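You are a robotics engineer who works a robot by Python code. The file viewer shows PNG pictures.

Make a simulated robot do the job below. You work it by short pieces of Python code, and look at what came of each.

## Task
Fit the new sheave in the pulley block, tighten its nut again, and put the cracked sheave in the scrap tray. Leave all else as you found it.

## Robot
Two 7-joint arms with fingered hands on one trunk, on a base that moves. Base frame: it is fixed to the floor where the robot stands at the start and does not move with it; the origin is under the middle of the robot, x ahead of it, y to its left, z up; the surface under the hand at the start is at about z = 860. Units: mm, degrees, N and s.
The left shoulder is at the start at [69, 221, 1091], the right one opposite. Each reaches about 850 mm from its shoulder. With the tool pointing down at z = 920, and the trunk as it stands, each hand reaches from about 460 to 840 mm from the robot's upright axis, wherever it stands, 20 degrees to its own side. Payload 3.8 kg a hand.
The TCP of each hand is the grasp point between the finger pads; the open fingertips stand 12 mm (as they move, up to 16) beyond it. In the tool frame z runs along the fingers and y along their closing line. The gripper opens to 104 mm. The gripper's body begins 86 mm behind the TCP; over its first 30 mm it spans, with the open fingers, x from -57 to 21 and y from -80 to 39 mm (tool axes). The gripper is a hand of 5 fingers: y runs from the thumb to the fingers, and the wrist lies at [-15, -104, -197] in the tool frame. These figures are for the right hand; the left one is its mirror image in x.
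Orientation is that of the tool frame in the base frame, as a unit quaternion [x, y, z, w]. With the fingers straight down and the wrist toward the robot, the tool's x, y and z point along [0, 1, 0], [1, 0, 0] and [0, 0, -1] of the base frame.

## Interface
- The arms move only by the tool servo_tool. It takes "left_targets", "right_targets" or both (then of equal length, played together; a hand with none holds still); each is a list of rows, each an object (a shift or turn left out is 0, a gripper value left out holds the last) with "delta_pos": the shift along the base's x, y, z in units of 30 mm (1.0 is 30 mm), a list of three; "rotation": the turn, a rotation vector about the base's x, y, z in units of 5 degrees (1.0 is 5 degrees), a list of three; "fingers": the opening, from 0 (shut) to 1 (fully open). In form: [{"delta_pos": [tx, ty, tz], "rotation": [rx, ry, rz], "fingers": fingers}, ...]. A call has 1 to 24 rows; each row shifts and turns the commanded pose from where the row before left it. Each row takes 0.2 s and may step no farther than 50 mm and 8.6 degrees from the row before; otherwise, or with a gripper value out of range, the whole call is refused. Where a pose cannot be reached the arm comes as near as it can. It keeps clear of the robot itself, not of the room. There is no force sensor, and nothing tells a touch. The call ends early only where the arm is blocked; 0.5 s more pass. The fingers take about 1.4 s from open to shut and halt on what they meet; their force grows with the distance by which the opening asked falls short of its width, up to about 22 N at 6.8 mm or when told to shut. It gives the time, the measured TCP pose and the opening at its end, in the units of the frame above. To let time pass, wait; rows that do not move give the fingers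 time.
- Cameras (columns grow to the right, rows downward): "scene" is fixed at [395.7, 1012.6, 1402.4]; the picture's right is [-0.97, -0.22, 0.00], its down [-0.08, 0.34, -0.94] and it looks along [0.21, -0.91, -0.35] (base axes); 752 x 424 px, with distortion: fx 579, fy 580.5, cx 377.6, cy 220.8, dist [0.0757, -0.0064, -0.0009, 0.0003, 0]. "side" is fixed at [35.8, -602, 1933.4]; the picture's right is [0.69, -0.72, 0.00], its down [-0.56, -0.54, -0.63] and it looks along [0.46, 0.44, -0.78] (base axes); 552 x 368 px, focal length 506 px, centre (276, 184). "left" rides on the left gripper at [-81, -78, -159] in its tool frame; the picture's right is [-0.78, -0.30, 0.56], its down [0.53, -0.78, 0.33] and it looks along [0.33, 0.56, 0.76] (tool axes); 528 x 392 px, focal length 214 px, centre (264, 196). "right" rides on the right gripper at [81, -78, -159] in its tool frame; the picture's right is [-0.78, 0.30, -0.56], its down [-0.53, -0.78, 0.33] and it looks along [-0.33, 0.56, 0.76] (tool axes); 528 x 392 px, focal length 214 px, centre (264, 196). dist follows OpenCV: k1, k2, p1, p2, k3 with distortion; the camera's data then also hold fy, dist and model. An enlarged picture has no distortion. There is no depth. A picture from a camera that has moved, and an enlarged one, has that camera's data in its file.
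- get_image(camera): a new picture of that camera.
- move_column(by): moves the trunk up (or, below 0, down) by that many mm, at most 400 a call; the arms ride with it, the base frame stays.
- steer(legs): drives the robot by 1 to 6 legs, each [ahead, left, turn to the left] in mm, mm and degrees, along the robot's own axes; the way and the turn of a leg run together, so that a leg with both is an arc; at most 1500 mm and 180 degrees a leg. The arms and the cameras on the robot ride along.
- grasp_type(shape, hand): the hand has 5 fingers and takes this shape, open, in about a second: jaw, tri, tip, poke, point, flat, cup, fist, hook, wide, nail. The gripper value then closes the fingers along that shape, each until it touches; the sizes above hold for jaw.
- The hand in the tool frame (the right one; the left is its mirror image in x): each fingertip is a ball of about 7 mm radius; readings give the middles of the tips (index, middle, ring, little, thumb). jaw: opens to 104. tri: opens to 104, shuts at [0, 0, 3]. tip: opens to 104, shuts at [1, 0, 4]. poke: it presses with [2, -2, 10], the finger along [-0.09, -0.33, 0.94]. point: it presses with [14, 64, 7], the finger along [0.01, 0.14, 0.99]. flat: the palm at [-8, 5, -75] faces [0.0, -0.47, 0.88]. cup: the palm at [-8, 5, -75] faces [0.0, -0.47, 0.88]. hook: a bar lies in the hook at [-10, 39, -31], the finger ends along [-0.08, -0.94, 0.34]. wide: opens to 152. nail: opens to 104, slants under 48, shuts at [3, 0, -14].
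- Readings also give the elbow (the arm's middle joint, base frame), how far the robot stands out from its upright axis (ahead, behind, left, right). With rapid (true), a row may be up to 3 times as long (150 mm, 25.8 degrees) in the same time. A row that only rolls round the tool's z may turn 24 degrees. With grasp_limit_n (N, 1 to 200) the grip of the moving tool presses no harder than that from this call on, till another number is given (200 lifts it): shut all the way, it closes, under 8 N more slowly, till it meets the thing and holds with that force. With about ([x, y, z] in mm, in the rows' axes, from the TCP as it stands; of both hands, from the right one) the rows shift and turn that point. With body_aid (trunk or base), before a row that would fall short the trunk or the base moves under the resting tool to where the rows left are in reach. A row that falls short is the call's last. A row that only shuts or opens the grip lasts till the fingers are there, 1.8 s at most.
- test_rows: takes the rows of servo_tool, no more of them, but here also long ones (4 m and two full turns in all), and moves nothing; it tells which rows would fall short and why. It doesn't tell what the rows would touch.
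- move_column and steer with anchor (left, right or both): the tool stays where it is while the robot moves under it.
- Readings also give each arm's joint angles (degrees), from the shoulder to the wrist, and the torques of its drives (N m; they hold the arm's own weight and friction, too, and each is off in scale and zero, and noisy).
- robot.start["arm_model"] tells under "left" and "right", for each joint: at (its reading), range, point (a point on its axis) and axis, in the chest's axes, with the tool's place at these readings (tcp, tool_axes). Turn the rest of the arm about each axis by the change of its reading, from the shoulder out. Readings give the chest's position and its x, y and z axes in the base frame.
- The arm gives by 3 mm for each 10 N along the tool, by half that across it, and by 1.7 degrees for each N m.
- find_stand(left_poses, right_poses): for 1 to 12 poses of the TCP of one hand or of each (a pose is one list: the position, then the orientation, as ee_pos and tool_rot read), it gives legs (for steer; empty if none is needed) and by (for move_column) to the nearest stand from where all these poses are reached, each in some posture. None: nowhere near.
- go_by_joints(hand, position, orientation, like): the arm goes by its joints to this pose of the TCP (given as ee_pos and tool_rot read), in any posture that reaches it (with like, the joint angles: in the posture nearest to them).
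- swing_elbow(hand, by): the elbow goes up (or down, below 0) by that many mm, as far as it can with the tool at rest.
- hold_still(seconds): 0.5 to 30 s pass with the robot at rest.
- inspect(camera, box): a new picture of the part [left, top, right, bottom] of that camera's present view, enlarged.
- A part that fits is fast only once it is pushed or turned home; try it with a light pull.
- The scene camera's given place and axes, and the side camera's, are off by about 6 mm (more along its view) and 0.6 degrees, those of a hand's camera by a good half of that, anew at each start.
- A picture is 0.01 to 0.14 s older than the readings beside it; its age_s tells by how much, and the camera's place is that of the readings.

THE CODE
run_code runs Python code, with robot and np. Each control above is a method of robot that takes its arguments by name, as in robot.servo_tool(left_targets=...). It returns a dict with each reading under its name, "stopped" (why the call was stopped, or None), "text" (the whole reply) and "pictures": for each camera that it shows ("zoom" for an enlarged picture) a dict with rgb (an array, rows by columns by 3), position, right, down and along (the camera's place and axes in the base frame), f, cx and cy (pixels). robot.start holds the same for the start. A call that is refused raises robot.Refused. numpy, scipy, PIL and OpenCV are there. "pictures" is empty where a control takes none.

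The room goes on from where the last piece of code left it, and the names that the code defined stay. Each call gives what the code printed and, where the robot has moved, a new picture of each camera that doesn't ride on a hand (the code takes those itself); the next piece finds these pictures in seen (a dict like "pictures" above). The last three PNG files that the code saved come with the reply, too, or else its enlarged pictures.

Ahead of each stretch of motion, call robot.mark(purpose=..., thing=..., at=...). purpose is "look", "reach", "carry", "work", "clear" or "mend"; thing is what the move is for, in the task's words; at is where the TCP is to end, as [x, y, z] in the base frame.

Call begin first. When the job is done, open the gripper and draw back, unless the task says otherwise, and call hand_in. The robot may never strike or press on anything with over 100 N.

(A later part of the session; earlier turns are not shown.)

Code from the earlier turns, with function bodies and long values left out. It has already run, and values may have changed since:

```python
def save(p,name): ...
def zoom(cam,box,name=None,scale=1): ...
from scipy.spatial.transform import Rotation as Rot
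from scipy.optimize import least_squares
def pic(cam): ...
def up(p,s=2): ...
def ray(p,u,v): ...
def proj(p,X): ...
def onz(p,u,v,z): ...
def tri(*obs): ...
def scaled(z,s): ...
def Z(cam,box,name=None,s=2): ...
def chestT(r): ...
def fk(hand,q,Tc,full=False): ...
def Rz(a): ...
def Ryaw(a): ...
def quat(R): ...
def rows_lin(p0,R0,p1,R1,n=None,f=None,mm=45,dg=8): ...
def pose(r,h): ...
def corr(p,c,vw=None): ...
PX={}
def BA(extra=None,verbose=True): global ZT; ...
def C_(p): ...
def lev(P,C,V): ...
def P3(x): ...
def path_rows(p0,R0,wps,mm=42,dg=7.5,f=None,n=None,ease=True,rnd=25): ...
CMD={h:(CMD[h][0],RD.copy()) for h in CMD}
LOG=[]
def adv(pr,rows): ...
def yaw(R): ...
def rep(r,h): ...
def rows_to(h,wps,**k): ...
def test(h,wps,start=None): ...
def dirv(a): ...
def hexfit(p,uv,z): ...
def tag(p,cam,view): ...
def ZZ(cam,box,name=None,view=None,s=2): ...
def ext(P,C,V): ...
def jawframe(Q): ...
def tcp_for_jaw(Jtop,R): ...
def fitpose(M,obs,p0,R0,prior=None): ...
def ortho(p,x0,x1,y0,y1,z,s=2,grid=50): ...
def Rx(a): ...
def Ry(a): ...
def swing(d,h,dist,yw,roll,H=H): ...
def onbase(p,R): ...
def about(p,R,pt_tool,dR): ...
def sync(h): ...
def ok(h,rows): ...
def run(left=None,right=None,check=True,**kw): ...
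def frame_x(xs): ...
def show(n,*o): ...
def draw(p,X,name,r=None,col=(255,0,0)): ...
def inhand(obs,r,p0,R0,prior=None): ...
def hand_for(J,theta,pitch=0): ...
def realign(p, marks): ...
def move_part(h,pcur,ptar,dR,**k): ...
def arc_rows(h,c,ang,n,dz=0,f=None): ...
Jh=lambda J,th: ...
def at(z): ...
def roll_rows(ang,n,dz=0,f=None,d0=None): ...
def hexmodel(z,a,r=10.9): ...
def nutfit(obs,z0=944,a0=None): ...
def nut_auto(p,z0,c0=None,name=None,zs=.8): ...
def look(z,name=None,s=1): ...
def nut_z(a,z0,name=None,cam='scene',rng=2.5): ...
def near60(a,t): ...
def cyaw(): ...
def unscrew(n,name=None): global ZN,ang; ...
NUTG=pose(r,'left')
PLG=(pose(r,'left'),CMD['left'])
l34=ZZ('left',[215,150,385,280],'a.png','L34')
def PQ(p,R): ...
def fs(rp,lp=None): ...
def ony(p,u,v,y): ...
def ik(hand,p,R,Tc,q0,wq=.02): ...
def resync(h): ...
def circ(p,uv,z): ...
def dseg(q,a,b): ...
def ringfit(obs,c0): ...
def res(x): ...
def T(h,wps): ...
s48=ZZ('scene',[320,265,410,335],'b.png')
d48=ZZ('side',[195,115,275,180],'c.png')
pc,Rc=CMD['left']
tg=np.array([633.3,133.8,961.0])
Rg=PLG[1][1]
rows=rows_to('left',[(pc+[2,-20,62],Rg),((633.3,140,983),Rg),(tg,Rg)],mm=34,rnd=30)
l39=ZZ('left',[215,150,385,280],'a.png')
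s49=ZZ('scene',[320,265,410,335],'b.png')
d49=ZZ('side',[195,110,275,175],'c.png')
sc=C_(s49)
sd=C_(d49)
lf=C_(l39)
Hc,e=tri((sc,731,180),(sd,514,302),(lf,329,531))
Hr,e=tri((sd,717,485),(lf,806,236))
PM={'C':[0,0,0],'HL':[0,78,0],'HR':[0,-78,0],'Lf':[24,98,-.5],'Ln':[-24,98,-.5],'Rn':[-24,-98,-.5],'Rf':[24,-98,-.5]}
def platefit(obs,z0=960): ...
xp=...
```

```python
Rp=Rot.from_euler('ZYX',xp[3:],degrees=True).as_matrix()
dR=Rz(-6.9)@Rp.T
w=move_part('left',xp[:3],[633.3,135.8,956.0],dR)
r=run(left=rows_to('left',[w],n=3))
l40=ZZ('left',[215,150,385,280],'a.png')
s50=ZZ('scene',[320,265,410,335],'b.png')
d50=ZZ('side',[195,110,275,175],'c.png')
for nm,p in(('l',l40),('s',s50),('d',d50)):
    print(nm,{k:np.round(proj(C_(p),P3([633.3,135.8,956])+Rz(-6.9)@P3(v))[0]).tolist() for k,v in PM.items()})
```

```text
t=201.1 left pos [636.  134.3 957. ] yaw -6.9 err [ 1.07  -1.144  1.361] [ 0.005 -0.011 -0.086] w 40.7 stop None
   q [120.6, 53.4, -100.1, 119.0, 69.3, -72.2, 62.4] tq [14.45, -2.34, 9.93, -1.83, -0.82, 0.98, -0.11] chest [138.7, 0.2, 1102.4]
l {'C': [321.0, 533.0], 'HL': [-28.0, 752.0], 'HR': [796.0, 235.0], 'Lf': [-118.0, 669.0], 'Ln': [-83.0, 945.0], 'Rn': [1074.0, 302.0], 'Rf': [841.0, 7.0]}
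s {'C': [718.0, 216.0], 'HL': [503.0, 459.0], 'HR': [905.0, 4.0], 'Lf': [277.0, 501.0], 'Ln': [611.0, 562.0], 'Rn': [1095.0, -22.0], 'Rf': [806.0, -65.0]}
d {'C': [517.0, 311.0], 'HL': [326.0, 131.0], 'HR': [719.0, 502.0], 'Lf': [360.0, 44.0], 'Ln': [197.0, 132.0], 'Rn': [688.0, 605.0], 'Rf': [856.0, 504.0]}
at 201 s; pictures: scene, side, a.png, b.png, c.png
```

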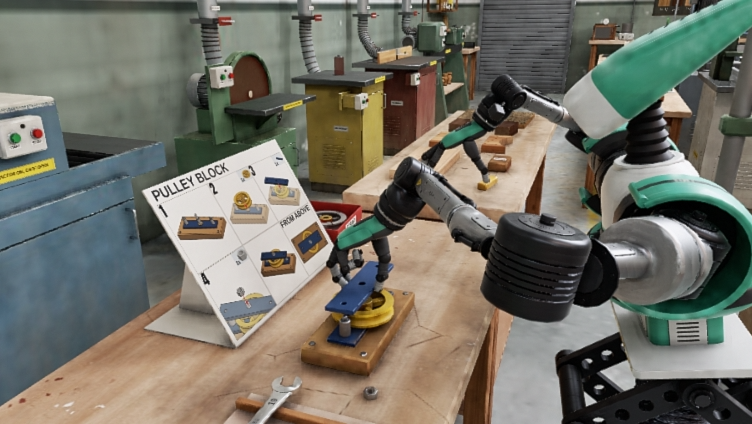

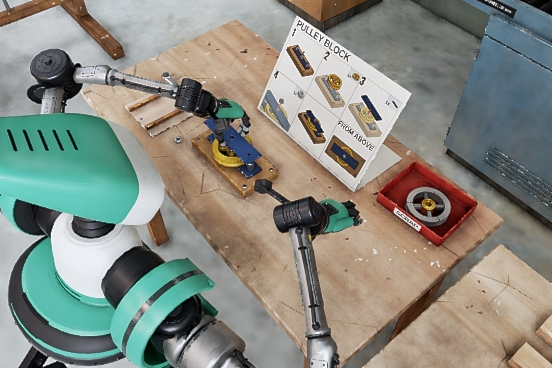

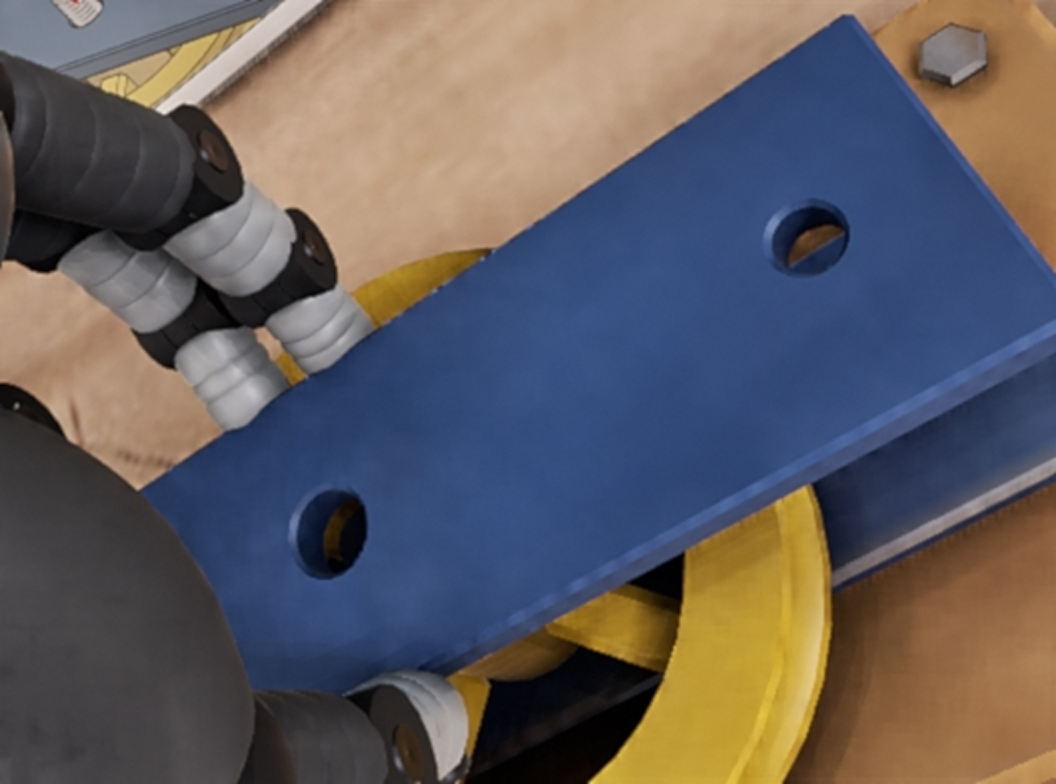

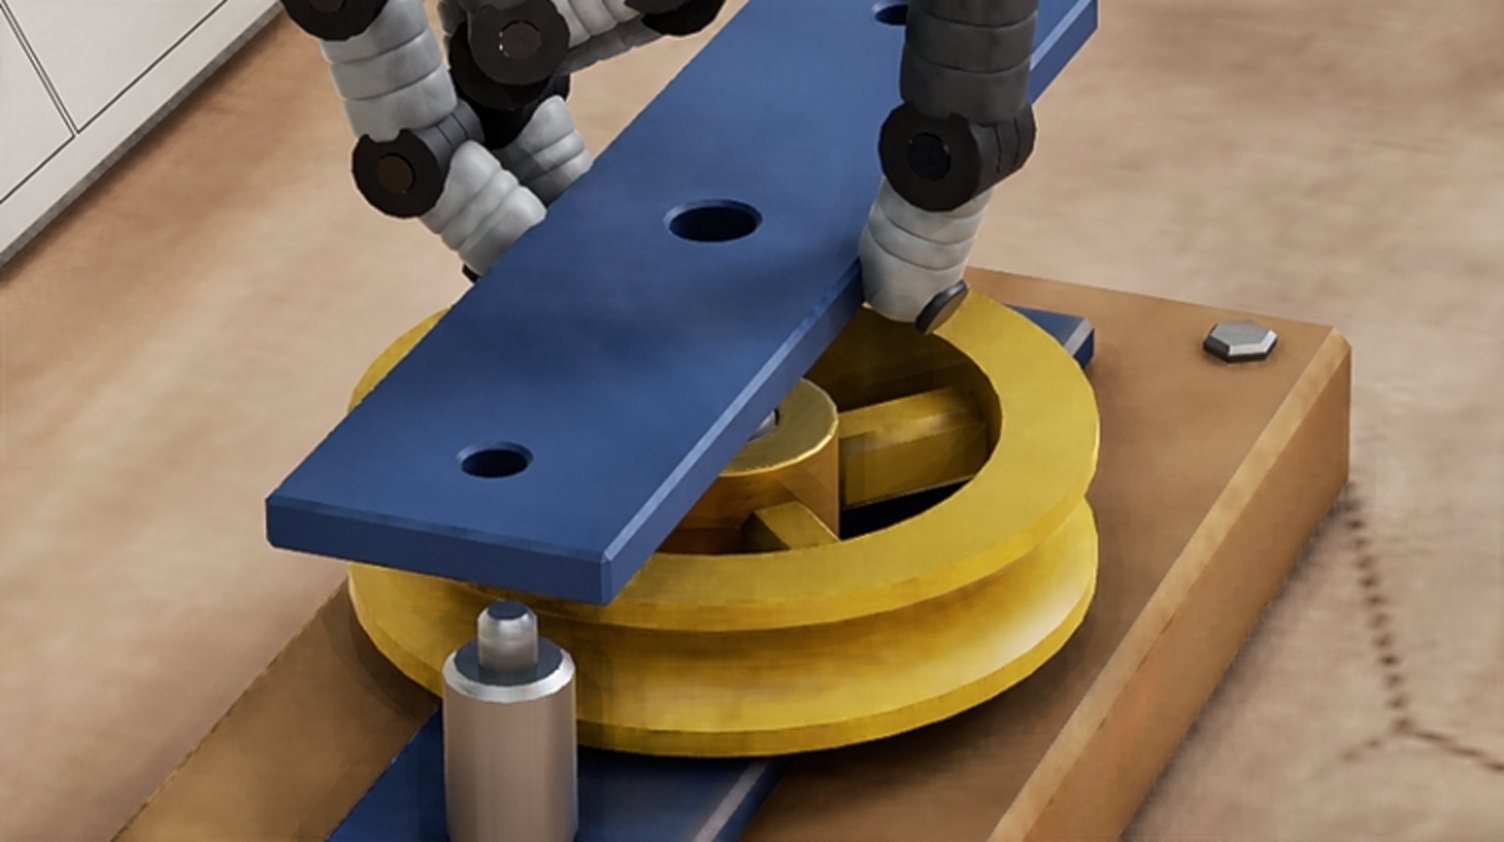

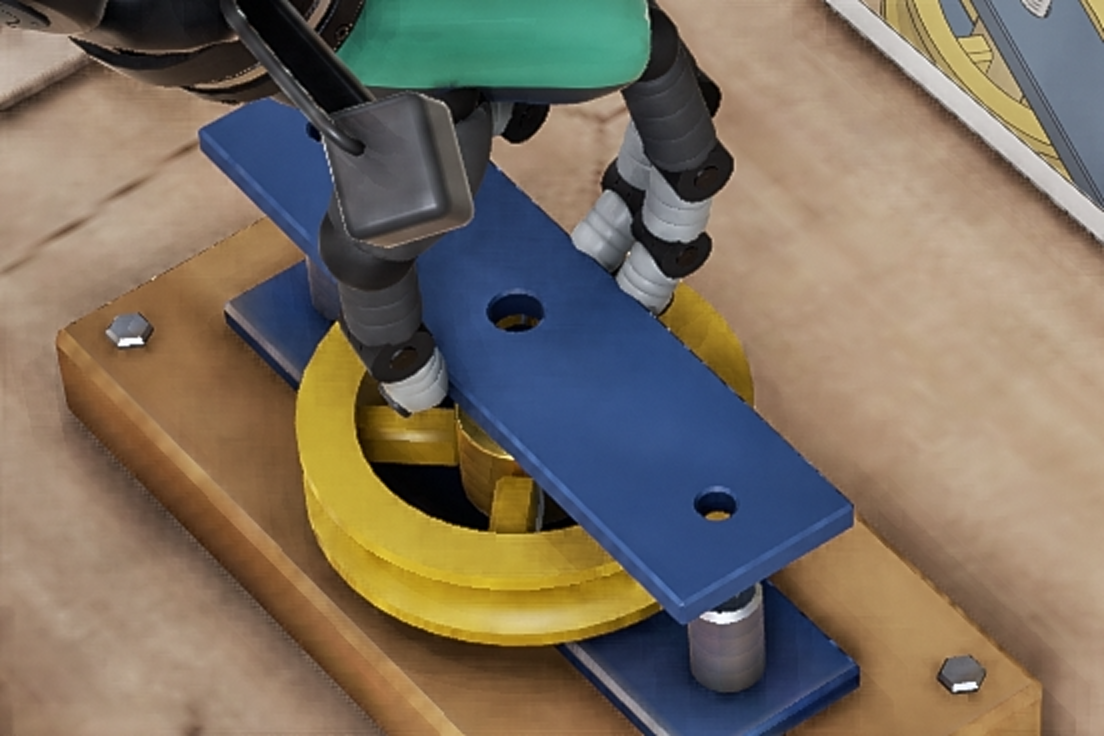

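```python
sc=C_(s50);sd=C_(d50)
xp=platefit([(sc,'C',713,220),(sc,'HL',495,460),(sc,'Lf',266,499),(sc,'Ln',607,560),(sd,'C',516,310),(sd,'HR',716,503),(sd,'Ln',198,134),(sd,'Rn',682,608),(sd,'Rf',853,508)])
```

```text
[633.39  136.137 955.623  -7.398  -0.467   0.202] [ 0.5 -0.1  0.3  0.1  0.7  0.  -0.5  0.6  0.1  0.3 -0.   0.3  0.2 -1.1  0.5 -0.1 -0.1 -0.3]
at 201 s; pictures: none, as the robot has not moved
```

```python
w=move_part('left',xp[:3],[632.9,135.8,942.5],Rz(0.5))
r=run(left=rows_to('left',[w],n=5))
l41=ZZ('left',[215,150,385,280],'a.png')
s51=ZZ('scene',[320,265,410,335],'b.png')
d51=ZZ('side',[195,110,275,175],'c.png')
for nm,p in(('s',s51),('d',d51)):
    print(nm,{k:np.round(proj(C_(p),P3([633.3,135.8,942.5])+Rz(-6.9)@P3(v))[0]).tolist() for k,v in PM.items()})
```

```text
t=202.4 left pos [633.3 133.6 942.5] yaw -6.5 err [-1.156 -1.53  -0.016] [-0.242 -0.087 -0.178] w 41.2 stop None
   q [119.2, 53.5, -100.8, 119.7, 67.2, -71.6, 64.1] tq [14.45, -1.88, 10.16, -1.37, -0.78, 0.91, -0.13] chest [138.7, 0.2, 1102.4]
s {'C': [719.0, 300.0], 'HL': [505.0, 548.0], 'HR': [905.0, 84.0], 'Lf': [281.0, 590.0], 'Ln': [613.0, 653.0], 'Rn': [1094.0, 57.0], 'Rf': [807.0, 13.0]}
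d {'C': [521.0, 351.0], 'HL': [331.0, 171.0], 'HR': [721.0, 541.0], 'Lf': [365.0, 84.0], 'Ln': [203.0, 172.0], 'Rn': [691.0, 644.0], 'Rf': [857.0, 543.0]}
at 202 s; pictures: scene, side, a.png, b.png, c.png
```

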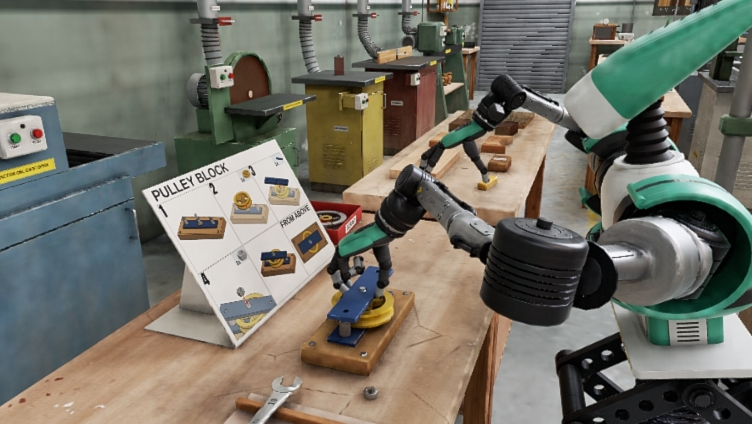

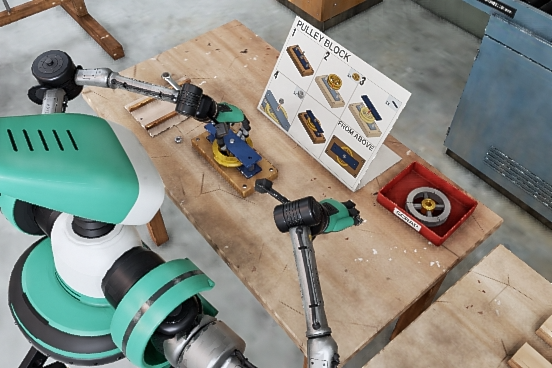

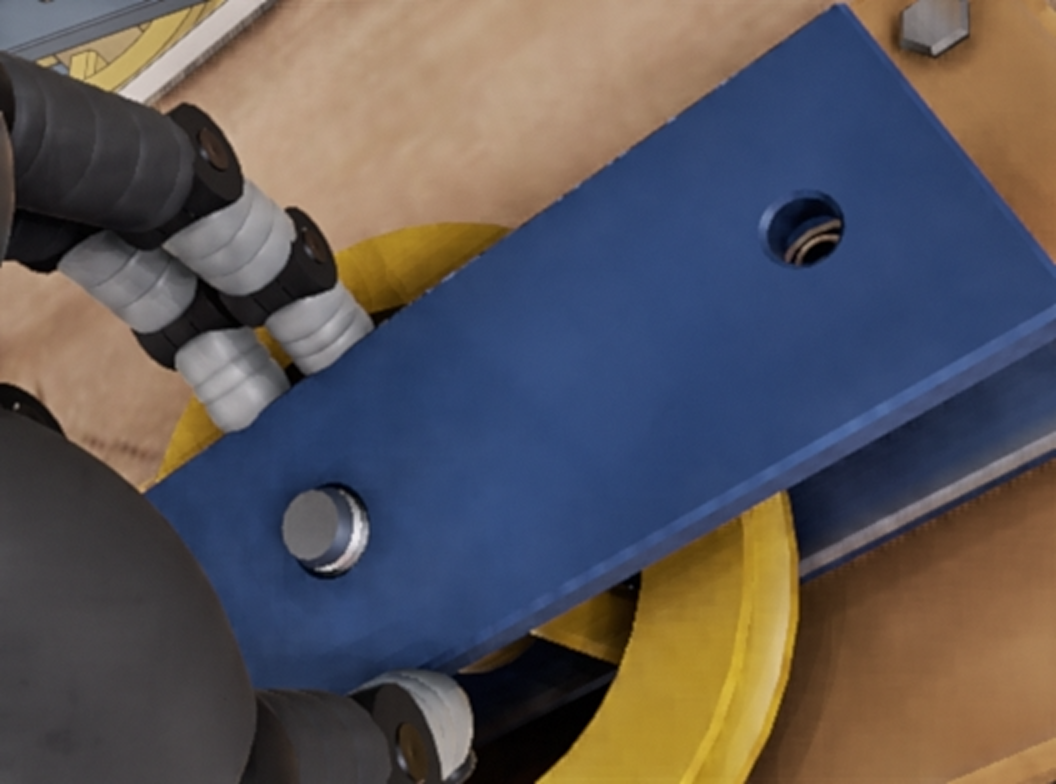

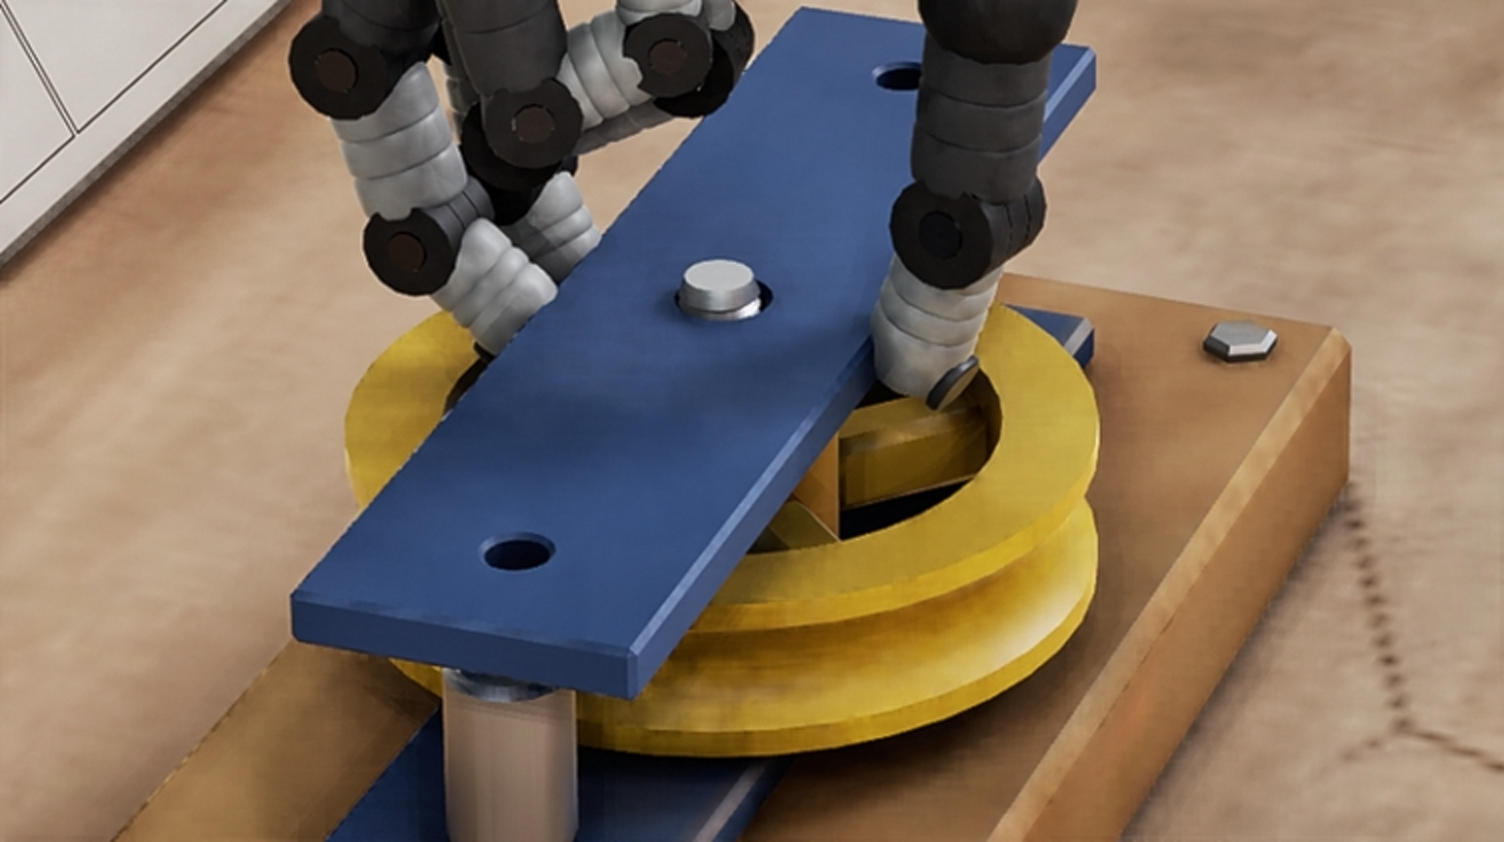

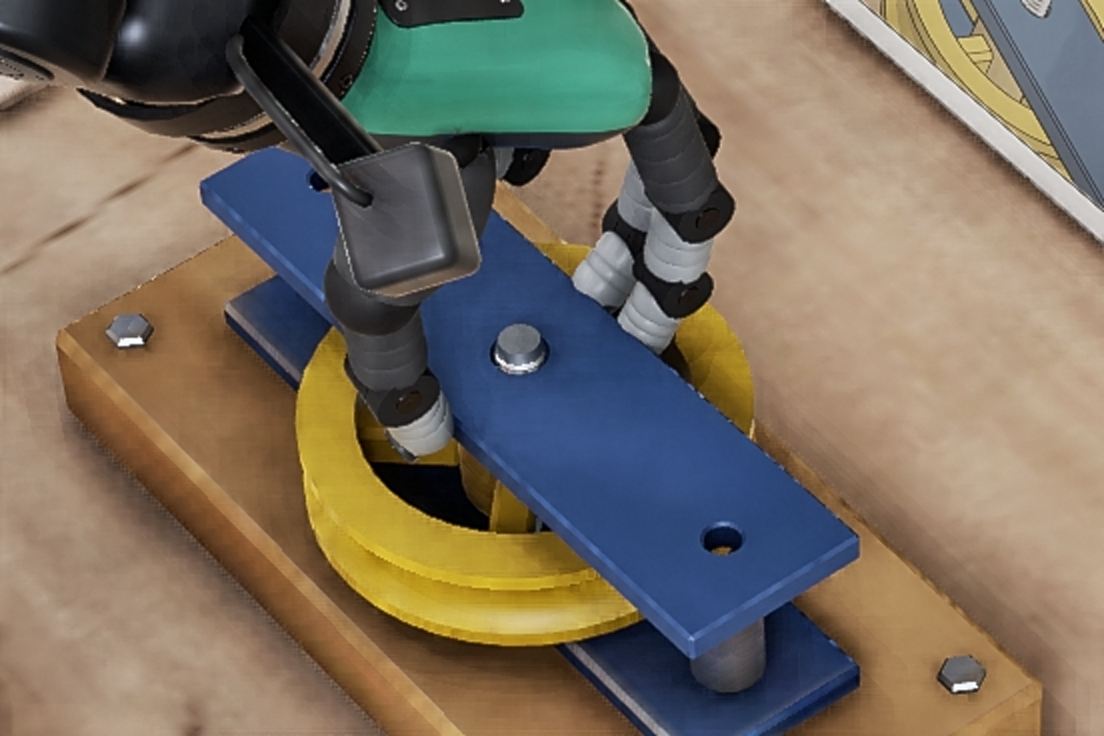

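```python
sc=C_(s51);sd=C_(d51)
xp=platefit([(sc,'C',724,297),(sc,'HL',518,552),(sc,'Lf',291,595),(sc,'Ln',634,656),(sc,'Rf',802,7),(sc,'Rn',1095,49),(sd,'C',520,352),(sd,'HR',723,538),(sd,'Ln',200,184),(sd,'Rn',694,641),(sd,'Rf',859,540)])
Rp=Rot.from_euler('ZYX',xp[3:],degrees=True).as_matrix()
for k in('HL','HR'):print(k,xp[:3]+Rp@P3(PM[k]))
print(PX['pinL'],PX['pinR'],proj(sc,PX['pinR']),'(905,140)')
```

```text
[632.483 135.277 942.707  -6.161  -0.325  -0.576] [ 0.2  0.1  0.1  0.   0.6  0.2 -0.6  0.3  0.3 -0.4 -0.3 -0.1 -0.1  0.3  0.1  0.3 -0.2 -0.9  0.3  0.2  0.1 -0.2]
HL [640.859 212.822 941.923]
HR [624.108  57.732 943.492]
[642.6   213.331 932.996] [623.814  58.526 932.986] [[905.778 139.776]] (905,140)
at 202 s; pictures: none, as the robot has not moved
```

```python
dR=Rz(-0.6)@Rx(0.3)
w1=move_part('left',xp[:3],[632.9,135.7,940.5],dR)
w2=(w1[0]+[0,0,-8.3],w1[1])
r=run(left=rows_to('left',[w1,w2],n=6,rnd=1))
l42=ZZ('left',[215,150,385,280],'a.png')
s52=ZZ('scene',[320,265,410,335],'b.png')
d52=ZZ('side',[195,110,275,175],'c.png')
for nm,p in(('s',s52),('d',d52)):
    print(nm,{k:np.round(proj(C_(p),P3([633.3,135.8,932.7])+Rz(-6.9)@P3(v))[0]).tolist() for k,v in PM.items()})
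```

```text
t=203.8 left pos [635.4 134.6 933.3] yaw -7.0 err [ 0.545 -0.945  1.3  ] [ 0.112  0.05  -0.062] w 41.0 stop None
   q [118.2, 53.4, -101.3, 119.7, 66.0, -71.0, 63.9] tq [13.19, -2.62, 8.92, -1.78, -0.81, 0.79, -0.11] chest [138.4, 0.1, 1102.5]
s {'C': [719.0, 361.0], 'HL': [507.0, 613.0], 'HR': [905.0, 141.0], 'Lf': [283.0, 655.0], 'Ln': [614.0, 718.0], 'Rn': [1093.0, 114.0], 'Rf': [807.0, 70.0]}
d {'C': [524.0, 379.0], 'HL': [335.0, 199.0], 'HR': [723.0, 569.0], 'Lf': [368.0, 113.0], 'Ln': [208.0, 200.0], 'Rn': [693.0, 672.0], 'Rf': [858.0, 571.0]}
at 204 s; pictures: scene, side, a.png, b.png, c.png
```

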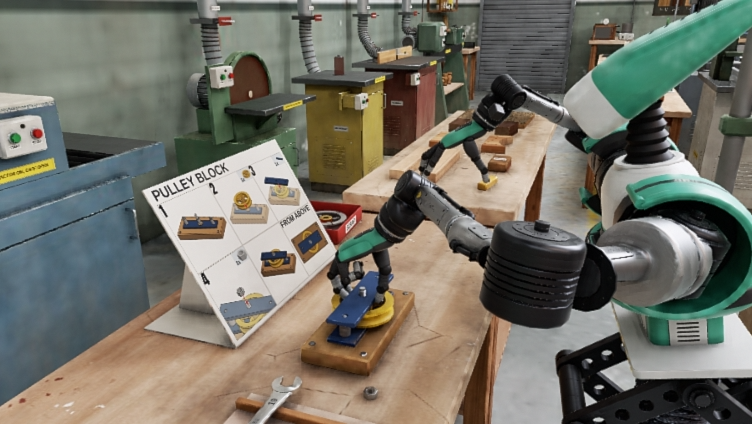

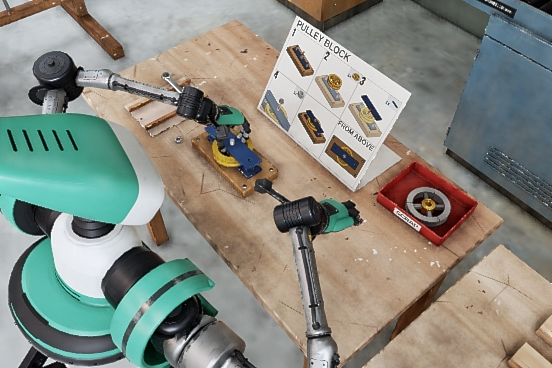

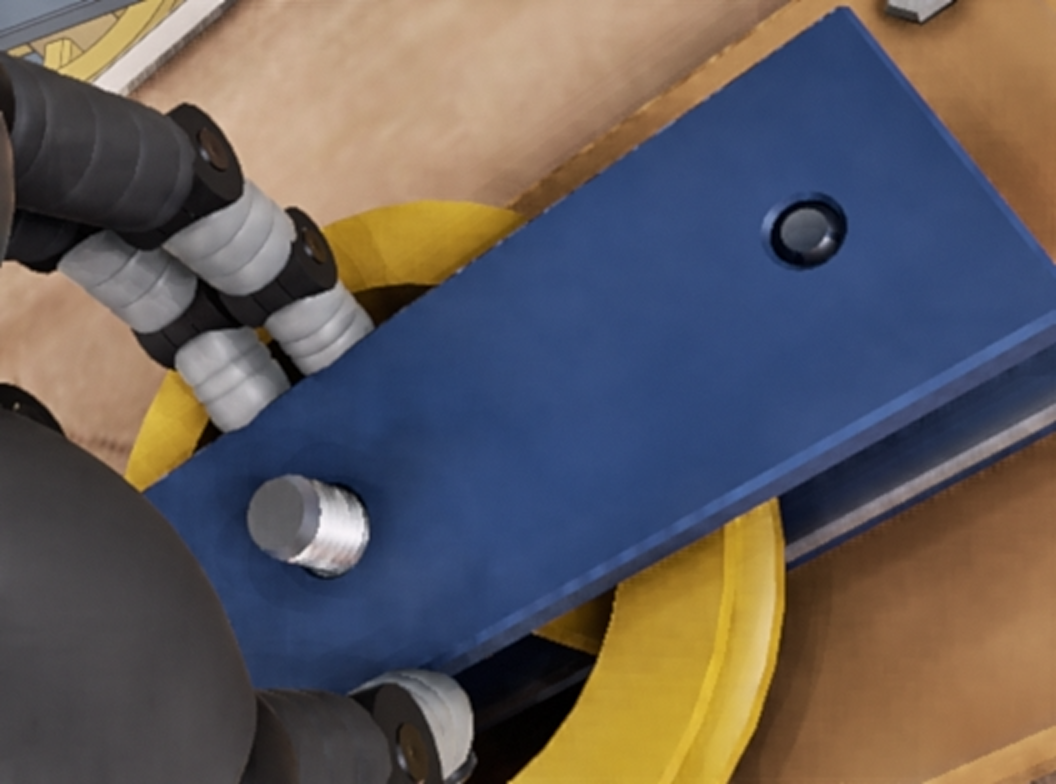

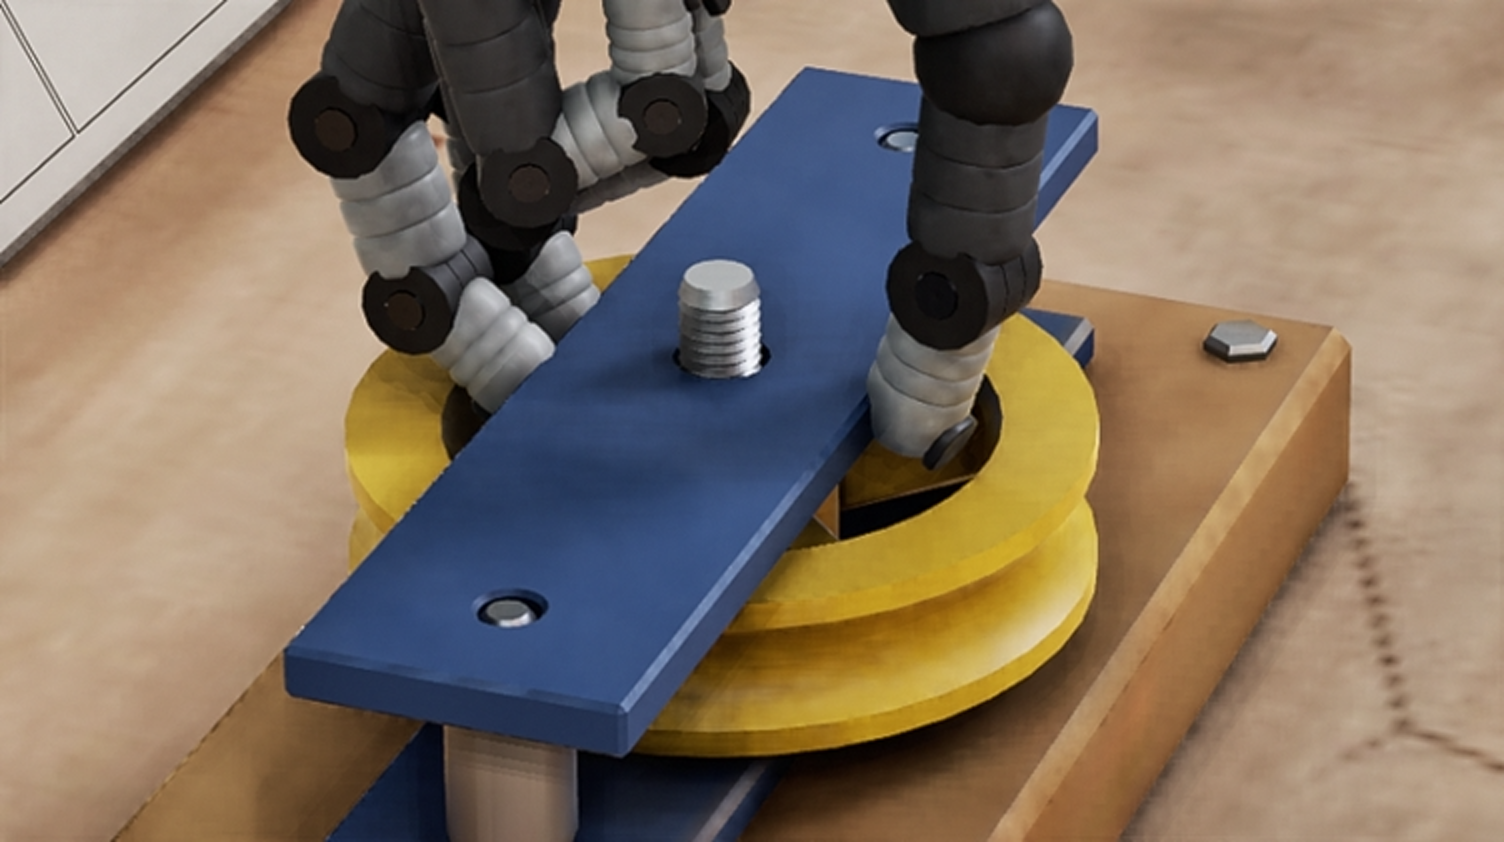

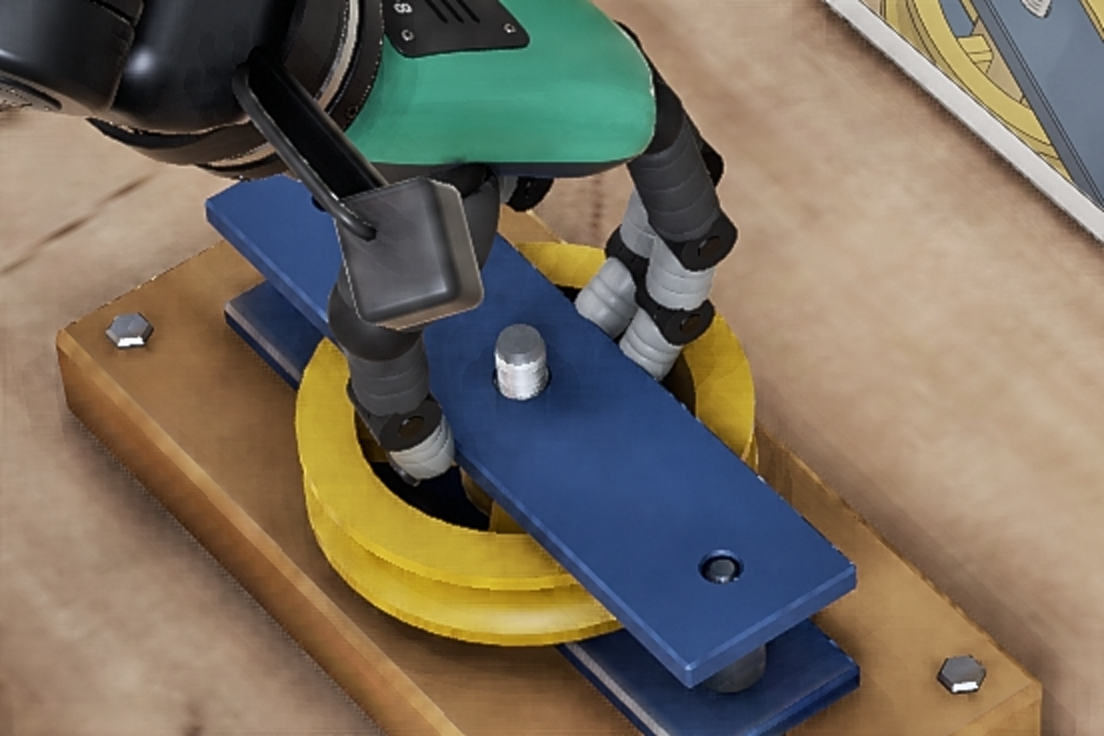

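```python
s53=ZZ('scene',[356,380,386,406],'a.png',s=1)
d53=ZZ('side',[168,129,188,149],'b.png',s=1)
print(s53['rgb'].shape,d53['rgb'].shape)
```

```text
(421, 752, 3) (368, 552, 3)
at 204 s; pictures: a.png, b.png
```

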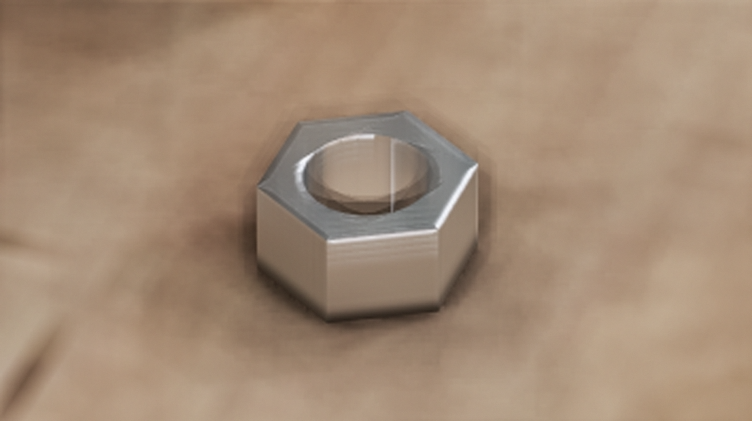

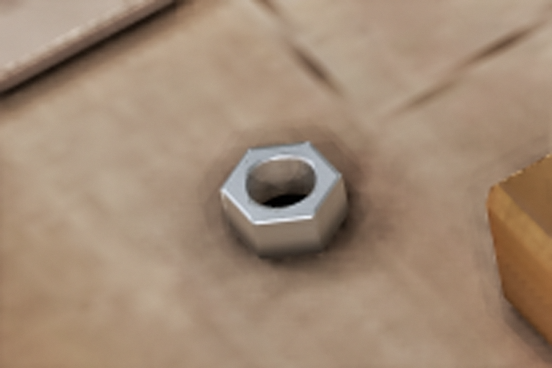

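```python
sc=C_(s53);sd=C_(d53)
print(tri((sc,367,175),(sd,281,182)))
print(hexfit(sc,[(258,187),(301,121),(405,111),(477,165),(438,231),(328,241)],869.6))
print(hexfit(sd,[(222,190),(250,149),(309,143),(341,173),(312,216),(252,222)],869.6))
print(NUTG)
for l in LOG:
    if l.get('left_shape')=='tip': print(l['time_s'],l['left_ee_pos'],l['left_width'],l['left_fingertips'][0],l['left_fingertips'][4],round(yaw(Rot.from_quat(l['left_tool_rot']).as_matrix()),1))
```

```text
(array([575.557, 309.404, 869.113]), [0.1, 0.1])
(array([575.391, 310.058, 869.6  ]), np.float64(22.53238431474037), array([10.813, 10.967, 10.881, 10.771, 11.066, 10.85 ]), array([22.793, 20.858, 24.332, 22.153, 21.776, 23.285]))
(array([575.198, 308.945, 869.6  ]), np.float64(23.0140724060101), array([10.607, 10.609, 10.526, 10.818, 10.713, 10.696]), array([24.431, 22.435, 22.033, 25.771, 21.796, 21.653]))
(array([575. , 310.9, 871.9]), array([[ 0.123,  0.992, -0.002],
       [ 0.992, -0.123, -0.004],
       [-0.004, -0.001, -1.   ]]))
55.8 [632.8, 135.4, 963.4] 35.9 [-1.6, 22.6, 4.2] [-0.5, -24.8, 2.9] -105.9
57.5 [632.6, 134.6, 946.6] 14.6 [1.0, 16.5, 5.0] [0.5, -17.3, 2.4] -105.9
58.9 [634.3, 135.7, 946.7] 10.8 [0.4, 13.8, 4.9] [0.6, -15.3, 2.5] -52.1
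61.0 [633.9, 136.7, 947.4] 11.2 [-0.2, 13.1, 4.0] [0.6, -15.3, 2.5] 74.0
64.8 [633.8, 134.7, 946.7] 33.9 [0.1, 25.3, 4.0] [0.3, -25.9, 3.7] -106.0
66.5 [632.6, 134.5, 947.1] 10.9 [0.1, 15.1, 5.1] [-0.6, -15.8, 4.0] -77.8
69.0 [633.5, 135.5, 946.7] 11.5 [-0.4, 12.9, 4.1] [1.4, -14.7, 3.5] 101.9
70.8 [633.1, 135.3, 945.1] 36.6 [-1.0, 20.7, 3.5] [-0.7, -17.5, 1.0] 101.9
73.3 [631.3, 136.1, 946.2] 41.6 [-1.7, 26.6, 4.2] [-0.1, -29.4, 2.7] -78.2
74.7 [633.3, 134.7, 947.4] 10.2 [-0.6, 13.9, 4.7] [-0.2, -17.8, 2.9] -78.1
77.1 [633.9, 137.4, 947.6] 12.6 [-0.9, 12.4, 4.6] [-0.7, -16.0, 3.0] 103.1
78.9 [632.0, 137.0, 944.7] 37.8 [-1.0, 21.4, 3.5] [-0.8, -19.1, 1.1] 103.0
81.4 [632.7, 134.0, 945.3] 41.9 [-1.0, 26.6, 4.4] [-0.2, -28.7, 2.6] -81.2
83.4 [632.1, 135.0, 946.9] 10.8 [0.4, 12.7, 4.8] [-0.1, -16.0, 3.1] -81.1
85.8 [631.9, 137.8, 947.2] 9.9 [0.4, 12.7, 4.8] [-0.1, -16.0, 3.1] 102.9
87.6 [632.1, 136.7, 946.0] 48.1 [-0.4, 30.8, 4.5] [0.1, -31.5, 2.9] 102.9
90.3 [632.9, 135.3, 947.6] 40.0 [-0.4, 26.6, 3.9] [0.7, -29.0, 2.5] -79.7
91.2 [633.5, 133.9, 947.7] 15.6 [-0.4, 15.6, 4.3] [0.2, -18.0, 3.5] -79.7
93.7 [632.7, 137.6, 947.1] 12.9 [-1.3, 12.9, 4.6] [-0.2, -16.2, 1.9] 103.1
95.8 [632.0, 133.7, 945.4] 38.7 [0.1, 28.1, 4.6] [-0.3, -30.3, 2.4] 103.0
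98.3 [632.5, 133.3, 945.0] 42.0 [-1.0, 25.8, 4.5] [-0.1, -29.3, 2.9] -80.0
99.1 [632.1, 133.4, 945.4] 29.4 [0.1, 20.8, 4.0] [-1.1, -22.7, 3.5] -80.0
101.6 [632.9, 137.3, 946.8] 15.0 [-1.1, 11.8, 3.3] [0.1, -15.6, 2.6] 103.2
103.3 [633.6, 135.2, 947.0] 41.3 [0.6, 28.3, 4.6] [0.1, -28.2, 2.8] 103.1
105.9 [633.3, 135.3, 946.9] 40.8 [0.6, 28.3, 4.6] [0.1, -28.2, 2.8] -85.4
107.5 [633.2, 136.1, 946.7] 17.9 [-0.7, 15.3, 3.9] [0.3, -16.4, 2.4] -85.1
110.0 [634.1, 137.5, 948.0] 15.2 [-1.5, 13.2, 3.6] [1.4, -15.7, 3.5] 103.0
111.8 [632.2, 136.1, 945.8] 41.2 [0.0, 27.5, 3.4] [0.0, -28.9, 3.1] 103.2
114.3 [632.3, 135.1, 947.6] 41.3 [0.0, 27.5, 3.4] [0.0, -28.9, 3.1] -82.5
116.5 [632.9, 135.2, 947.7] 13.7 [-0.3, 12.7, 4.4] [-0.5, -14.6, 2.5] -82.2
119.0 [632.0, 135.8, 948.2] 13.1 [-1.8, 11.9, 4.0] [-0.1, -16.2, 3.3] 103.3
120.8 [633.8, 136.4, 946.6] 42.2 [0.7, 28.8, 4.1] [-0.6, -28.7, 2.0] 103.2
123.3 [633.3, 136.6, 946.8] 42.2 [0.7, 28.8, 4.1] [-0.6, -28.7, 2.0] -79.0
125.3 [634.0, 136.0, 947.1] 13.4 [0.1, 12.6, 3.7] [0.4, -15.3, 3.2] -78.7
127.8 [633.5, 137.2, 949.3] 12.5 [-1.7, 11.9, 4.1] [0.9, -16.6, 2.2] 103.3
129.6 [634.5, 135.7, 950.4] 42.8 [-0.2, 28.1, 3.5] [0.5, -29.2, 2.8] 103.1
132.0 [633.4, 136.8, 949.6] 42.2 [-0.2, 28.1, 3.5] [0.5, -29.2, 2.8] -81.3
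134.2 [633.7, 136.5, 949.8] 13.6 [-1.8, 12.5, 4.6] [-0.4, -16.1, 3.2] -81.2
135.1 [633.0, 135.3, 956.2] 13.5 [-1.8, 12.5, 4.6] [-0.8, -16.5, 2.3] -75.1
138.0 [575.1, 310.1, 875.4] 13.5 [-1.8, 12.5, 4.6] [-0.8, -16.5, 2.3] -7.1
138.7 [575.1, 310.8, 872.8] 13.5 [-1.8, 12.5, 4.6] [-0.8, -16.5, 2.3] -7.1
140.2 [575.0, 310.9, 871.9] 41.7 [0.7, 28.5, 4.2] [0.4, -25.7, 3.1] -7.1
142.4 [634.7, 137.0, 974.1] 38.0 [-0.4, 25.0, 3.7] [0.4, -25.7, 3.1] -7.1
at 204 s; pictures: none, as the robot has not moved
```

```python
pc,Rc=CMD['left']
robot.mark(purpose='clear',thing='top plate of the pulley block',at=[float(pc[0]),float(pc[1]),975.0])
r=run(left=[{'fingers':0.51}])
robot.mark(purpose='reach',thing='nut',at=[576,310,872])
Rn=Ryaw(-7.3)
rows=rows_to('left',[(pc+[0,0,48],Rc),((588,275,978),Rn),((576,310,915),Rn)],mm=40,rnd=25)
r=run(left=rows)
r=robot.grasp_type(shape='tip',hand='left');LAST=r
print(r['left_ee_pos'],r['left_fingertips'])
l43=ZZ('left',[235,170,335,270],'a.png')
s54=ZZ('scene',[320,265,410,335],'b.png')
print(nut_auto(C_(l43),869.5,c0=np.array([575.5,309.5]),name='c.png'))
```

```text
t=205.8 left pos [634.  136.3 932.2] yaw -6.9 err [-0.855  0.755  0.2  ] [0.114 0.048 0.014] w 52.8 stop None
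   q [118.0, 53.5, -101.3, 119.7, 65.8, -70.8, 63.9] tq [11.94, -2.03, 7.34, -1.34, -0.52, 0.64, -0.14] chest [138.2, -0.0, 1103.8]
t=207.9 left pos [574.1 310.5 915.7] yaw -7.1 err [-1.9  0.5  0.7] [-0.065  0.248  0.168] w 52.8 stop None
   q [116.6, 92.3, -100.1, 129.8, 72.6, -62.5, 34.6] tq [5.94, -3.23, 7.16, 0.32, -0.11, 0.94, -0.12] chest [139.4, 0.5, 1099.2]
[574.0, 310.3, 915.7] [[-0.7, 56.8, 1.9], [9.1, -3.9, -42.9], [25.0, -6.9, -54.3], [35.3, -7.7, -61.9], [-0.1, -59.4, 2.3]]
(np.float64(23.0), array([574.6, 309.3]), np.float64(25.3))
at 209 s; pictures: scene, side, a.png, b.png, c.png
```

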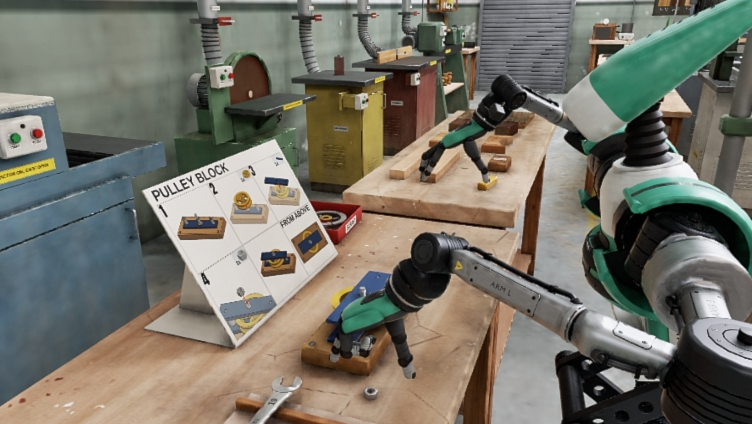

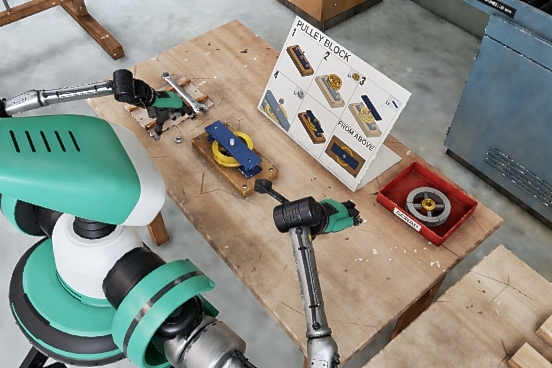

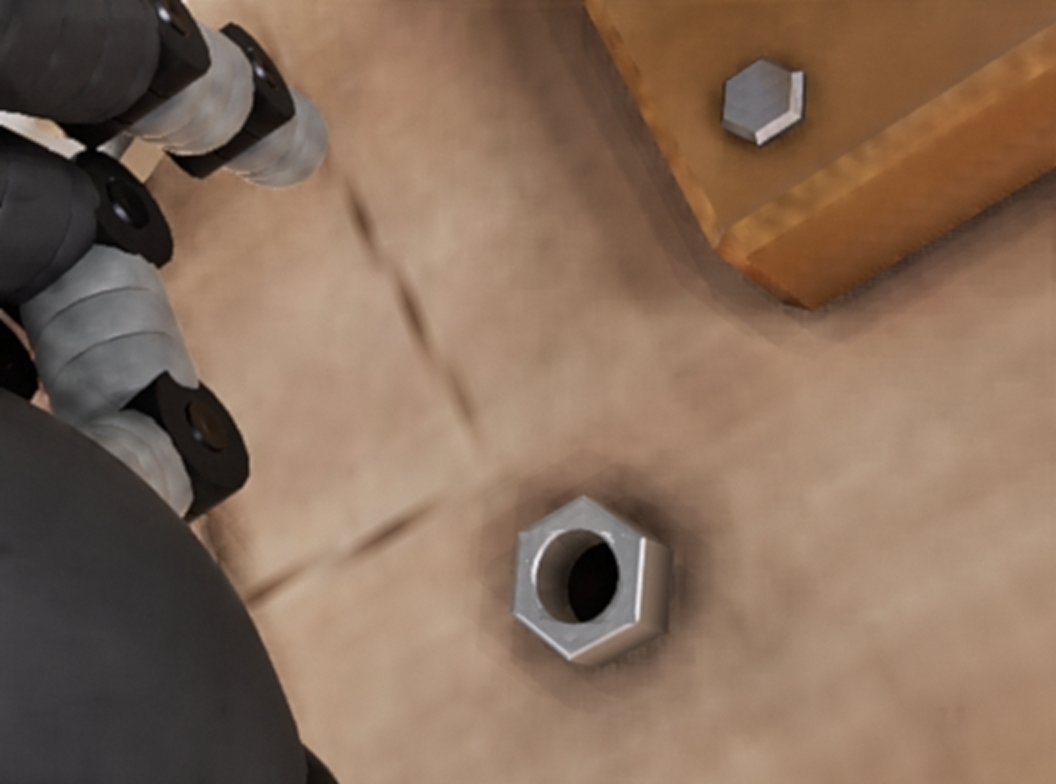

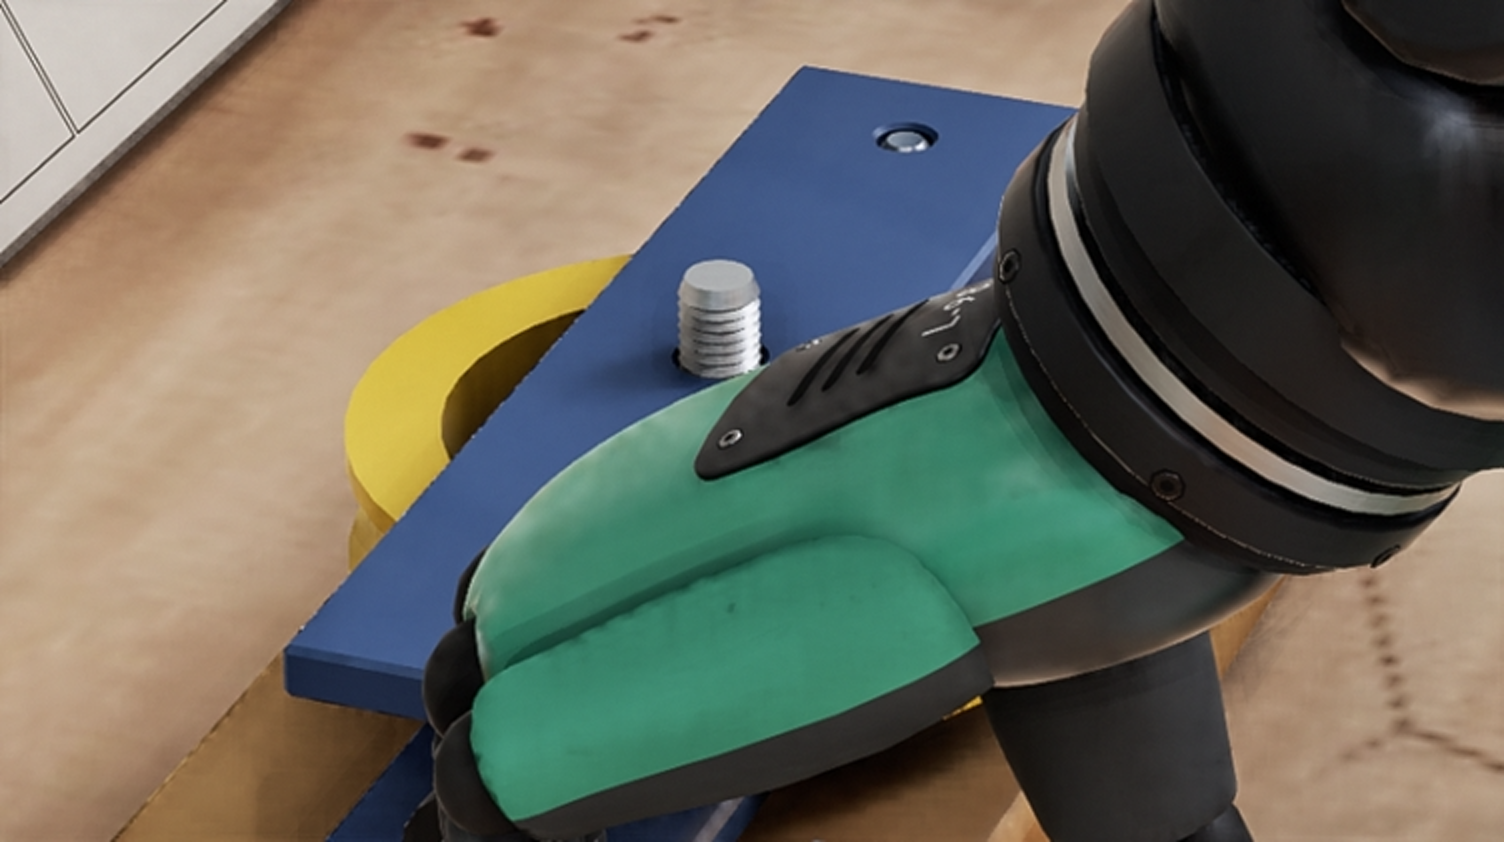

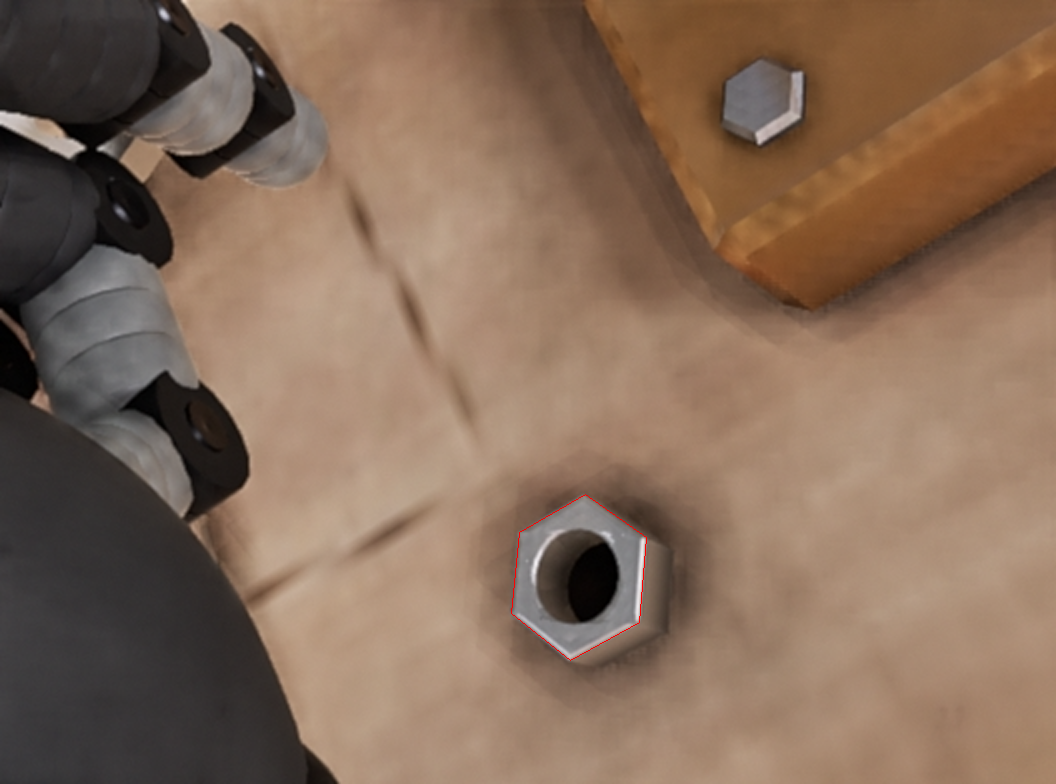

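```python
rows=rows_to('left',[((576.3,309.8,871.3),Rn)],n=6,f=0.36)
r=run(left=rows,grasp_limit_n=8)
print(r['left_fingertips'])
l44=ZZ('left',[235,190,315,270],'a.png')
s55=ZZ('scene',[346,370,396,410],'b.png',s=1)
print(nut_auto(C_(l44),869.5,c0=np.array([575.5,309.5])))
```

```text
t=212.9 left pos [574.9 308.5 871.3] yaw -7.2 err [-1.4 -1.3  0. ] [-0.076  0.086  0.082] w 38.6 stop None
   q [111.3, 92.1, -103.2, 129.6, 65.9, -56.2, 37.4] tq [5.26, -2.03, 6.02, 0.69, -0.17, 0.59, -0.19] chest [138.9, 0.2, 1099.2]
[[-0.4, 22.8, 4.2], [8.4, -4.0, -46.4], [25.0, -6.9, -54.3], [35.3, -7.7, -61.9], [0.2, -29.2, 2.8]]
(np.float64(22.9), array([575.8, 307.9]), np.float64(22.3))
at 213 s; pictures: scene, side, a.png, b.png
```

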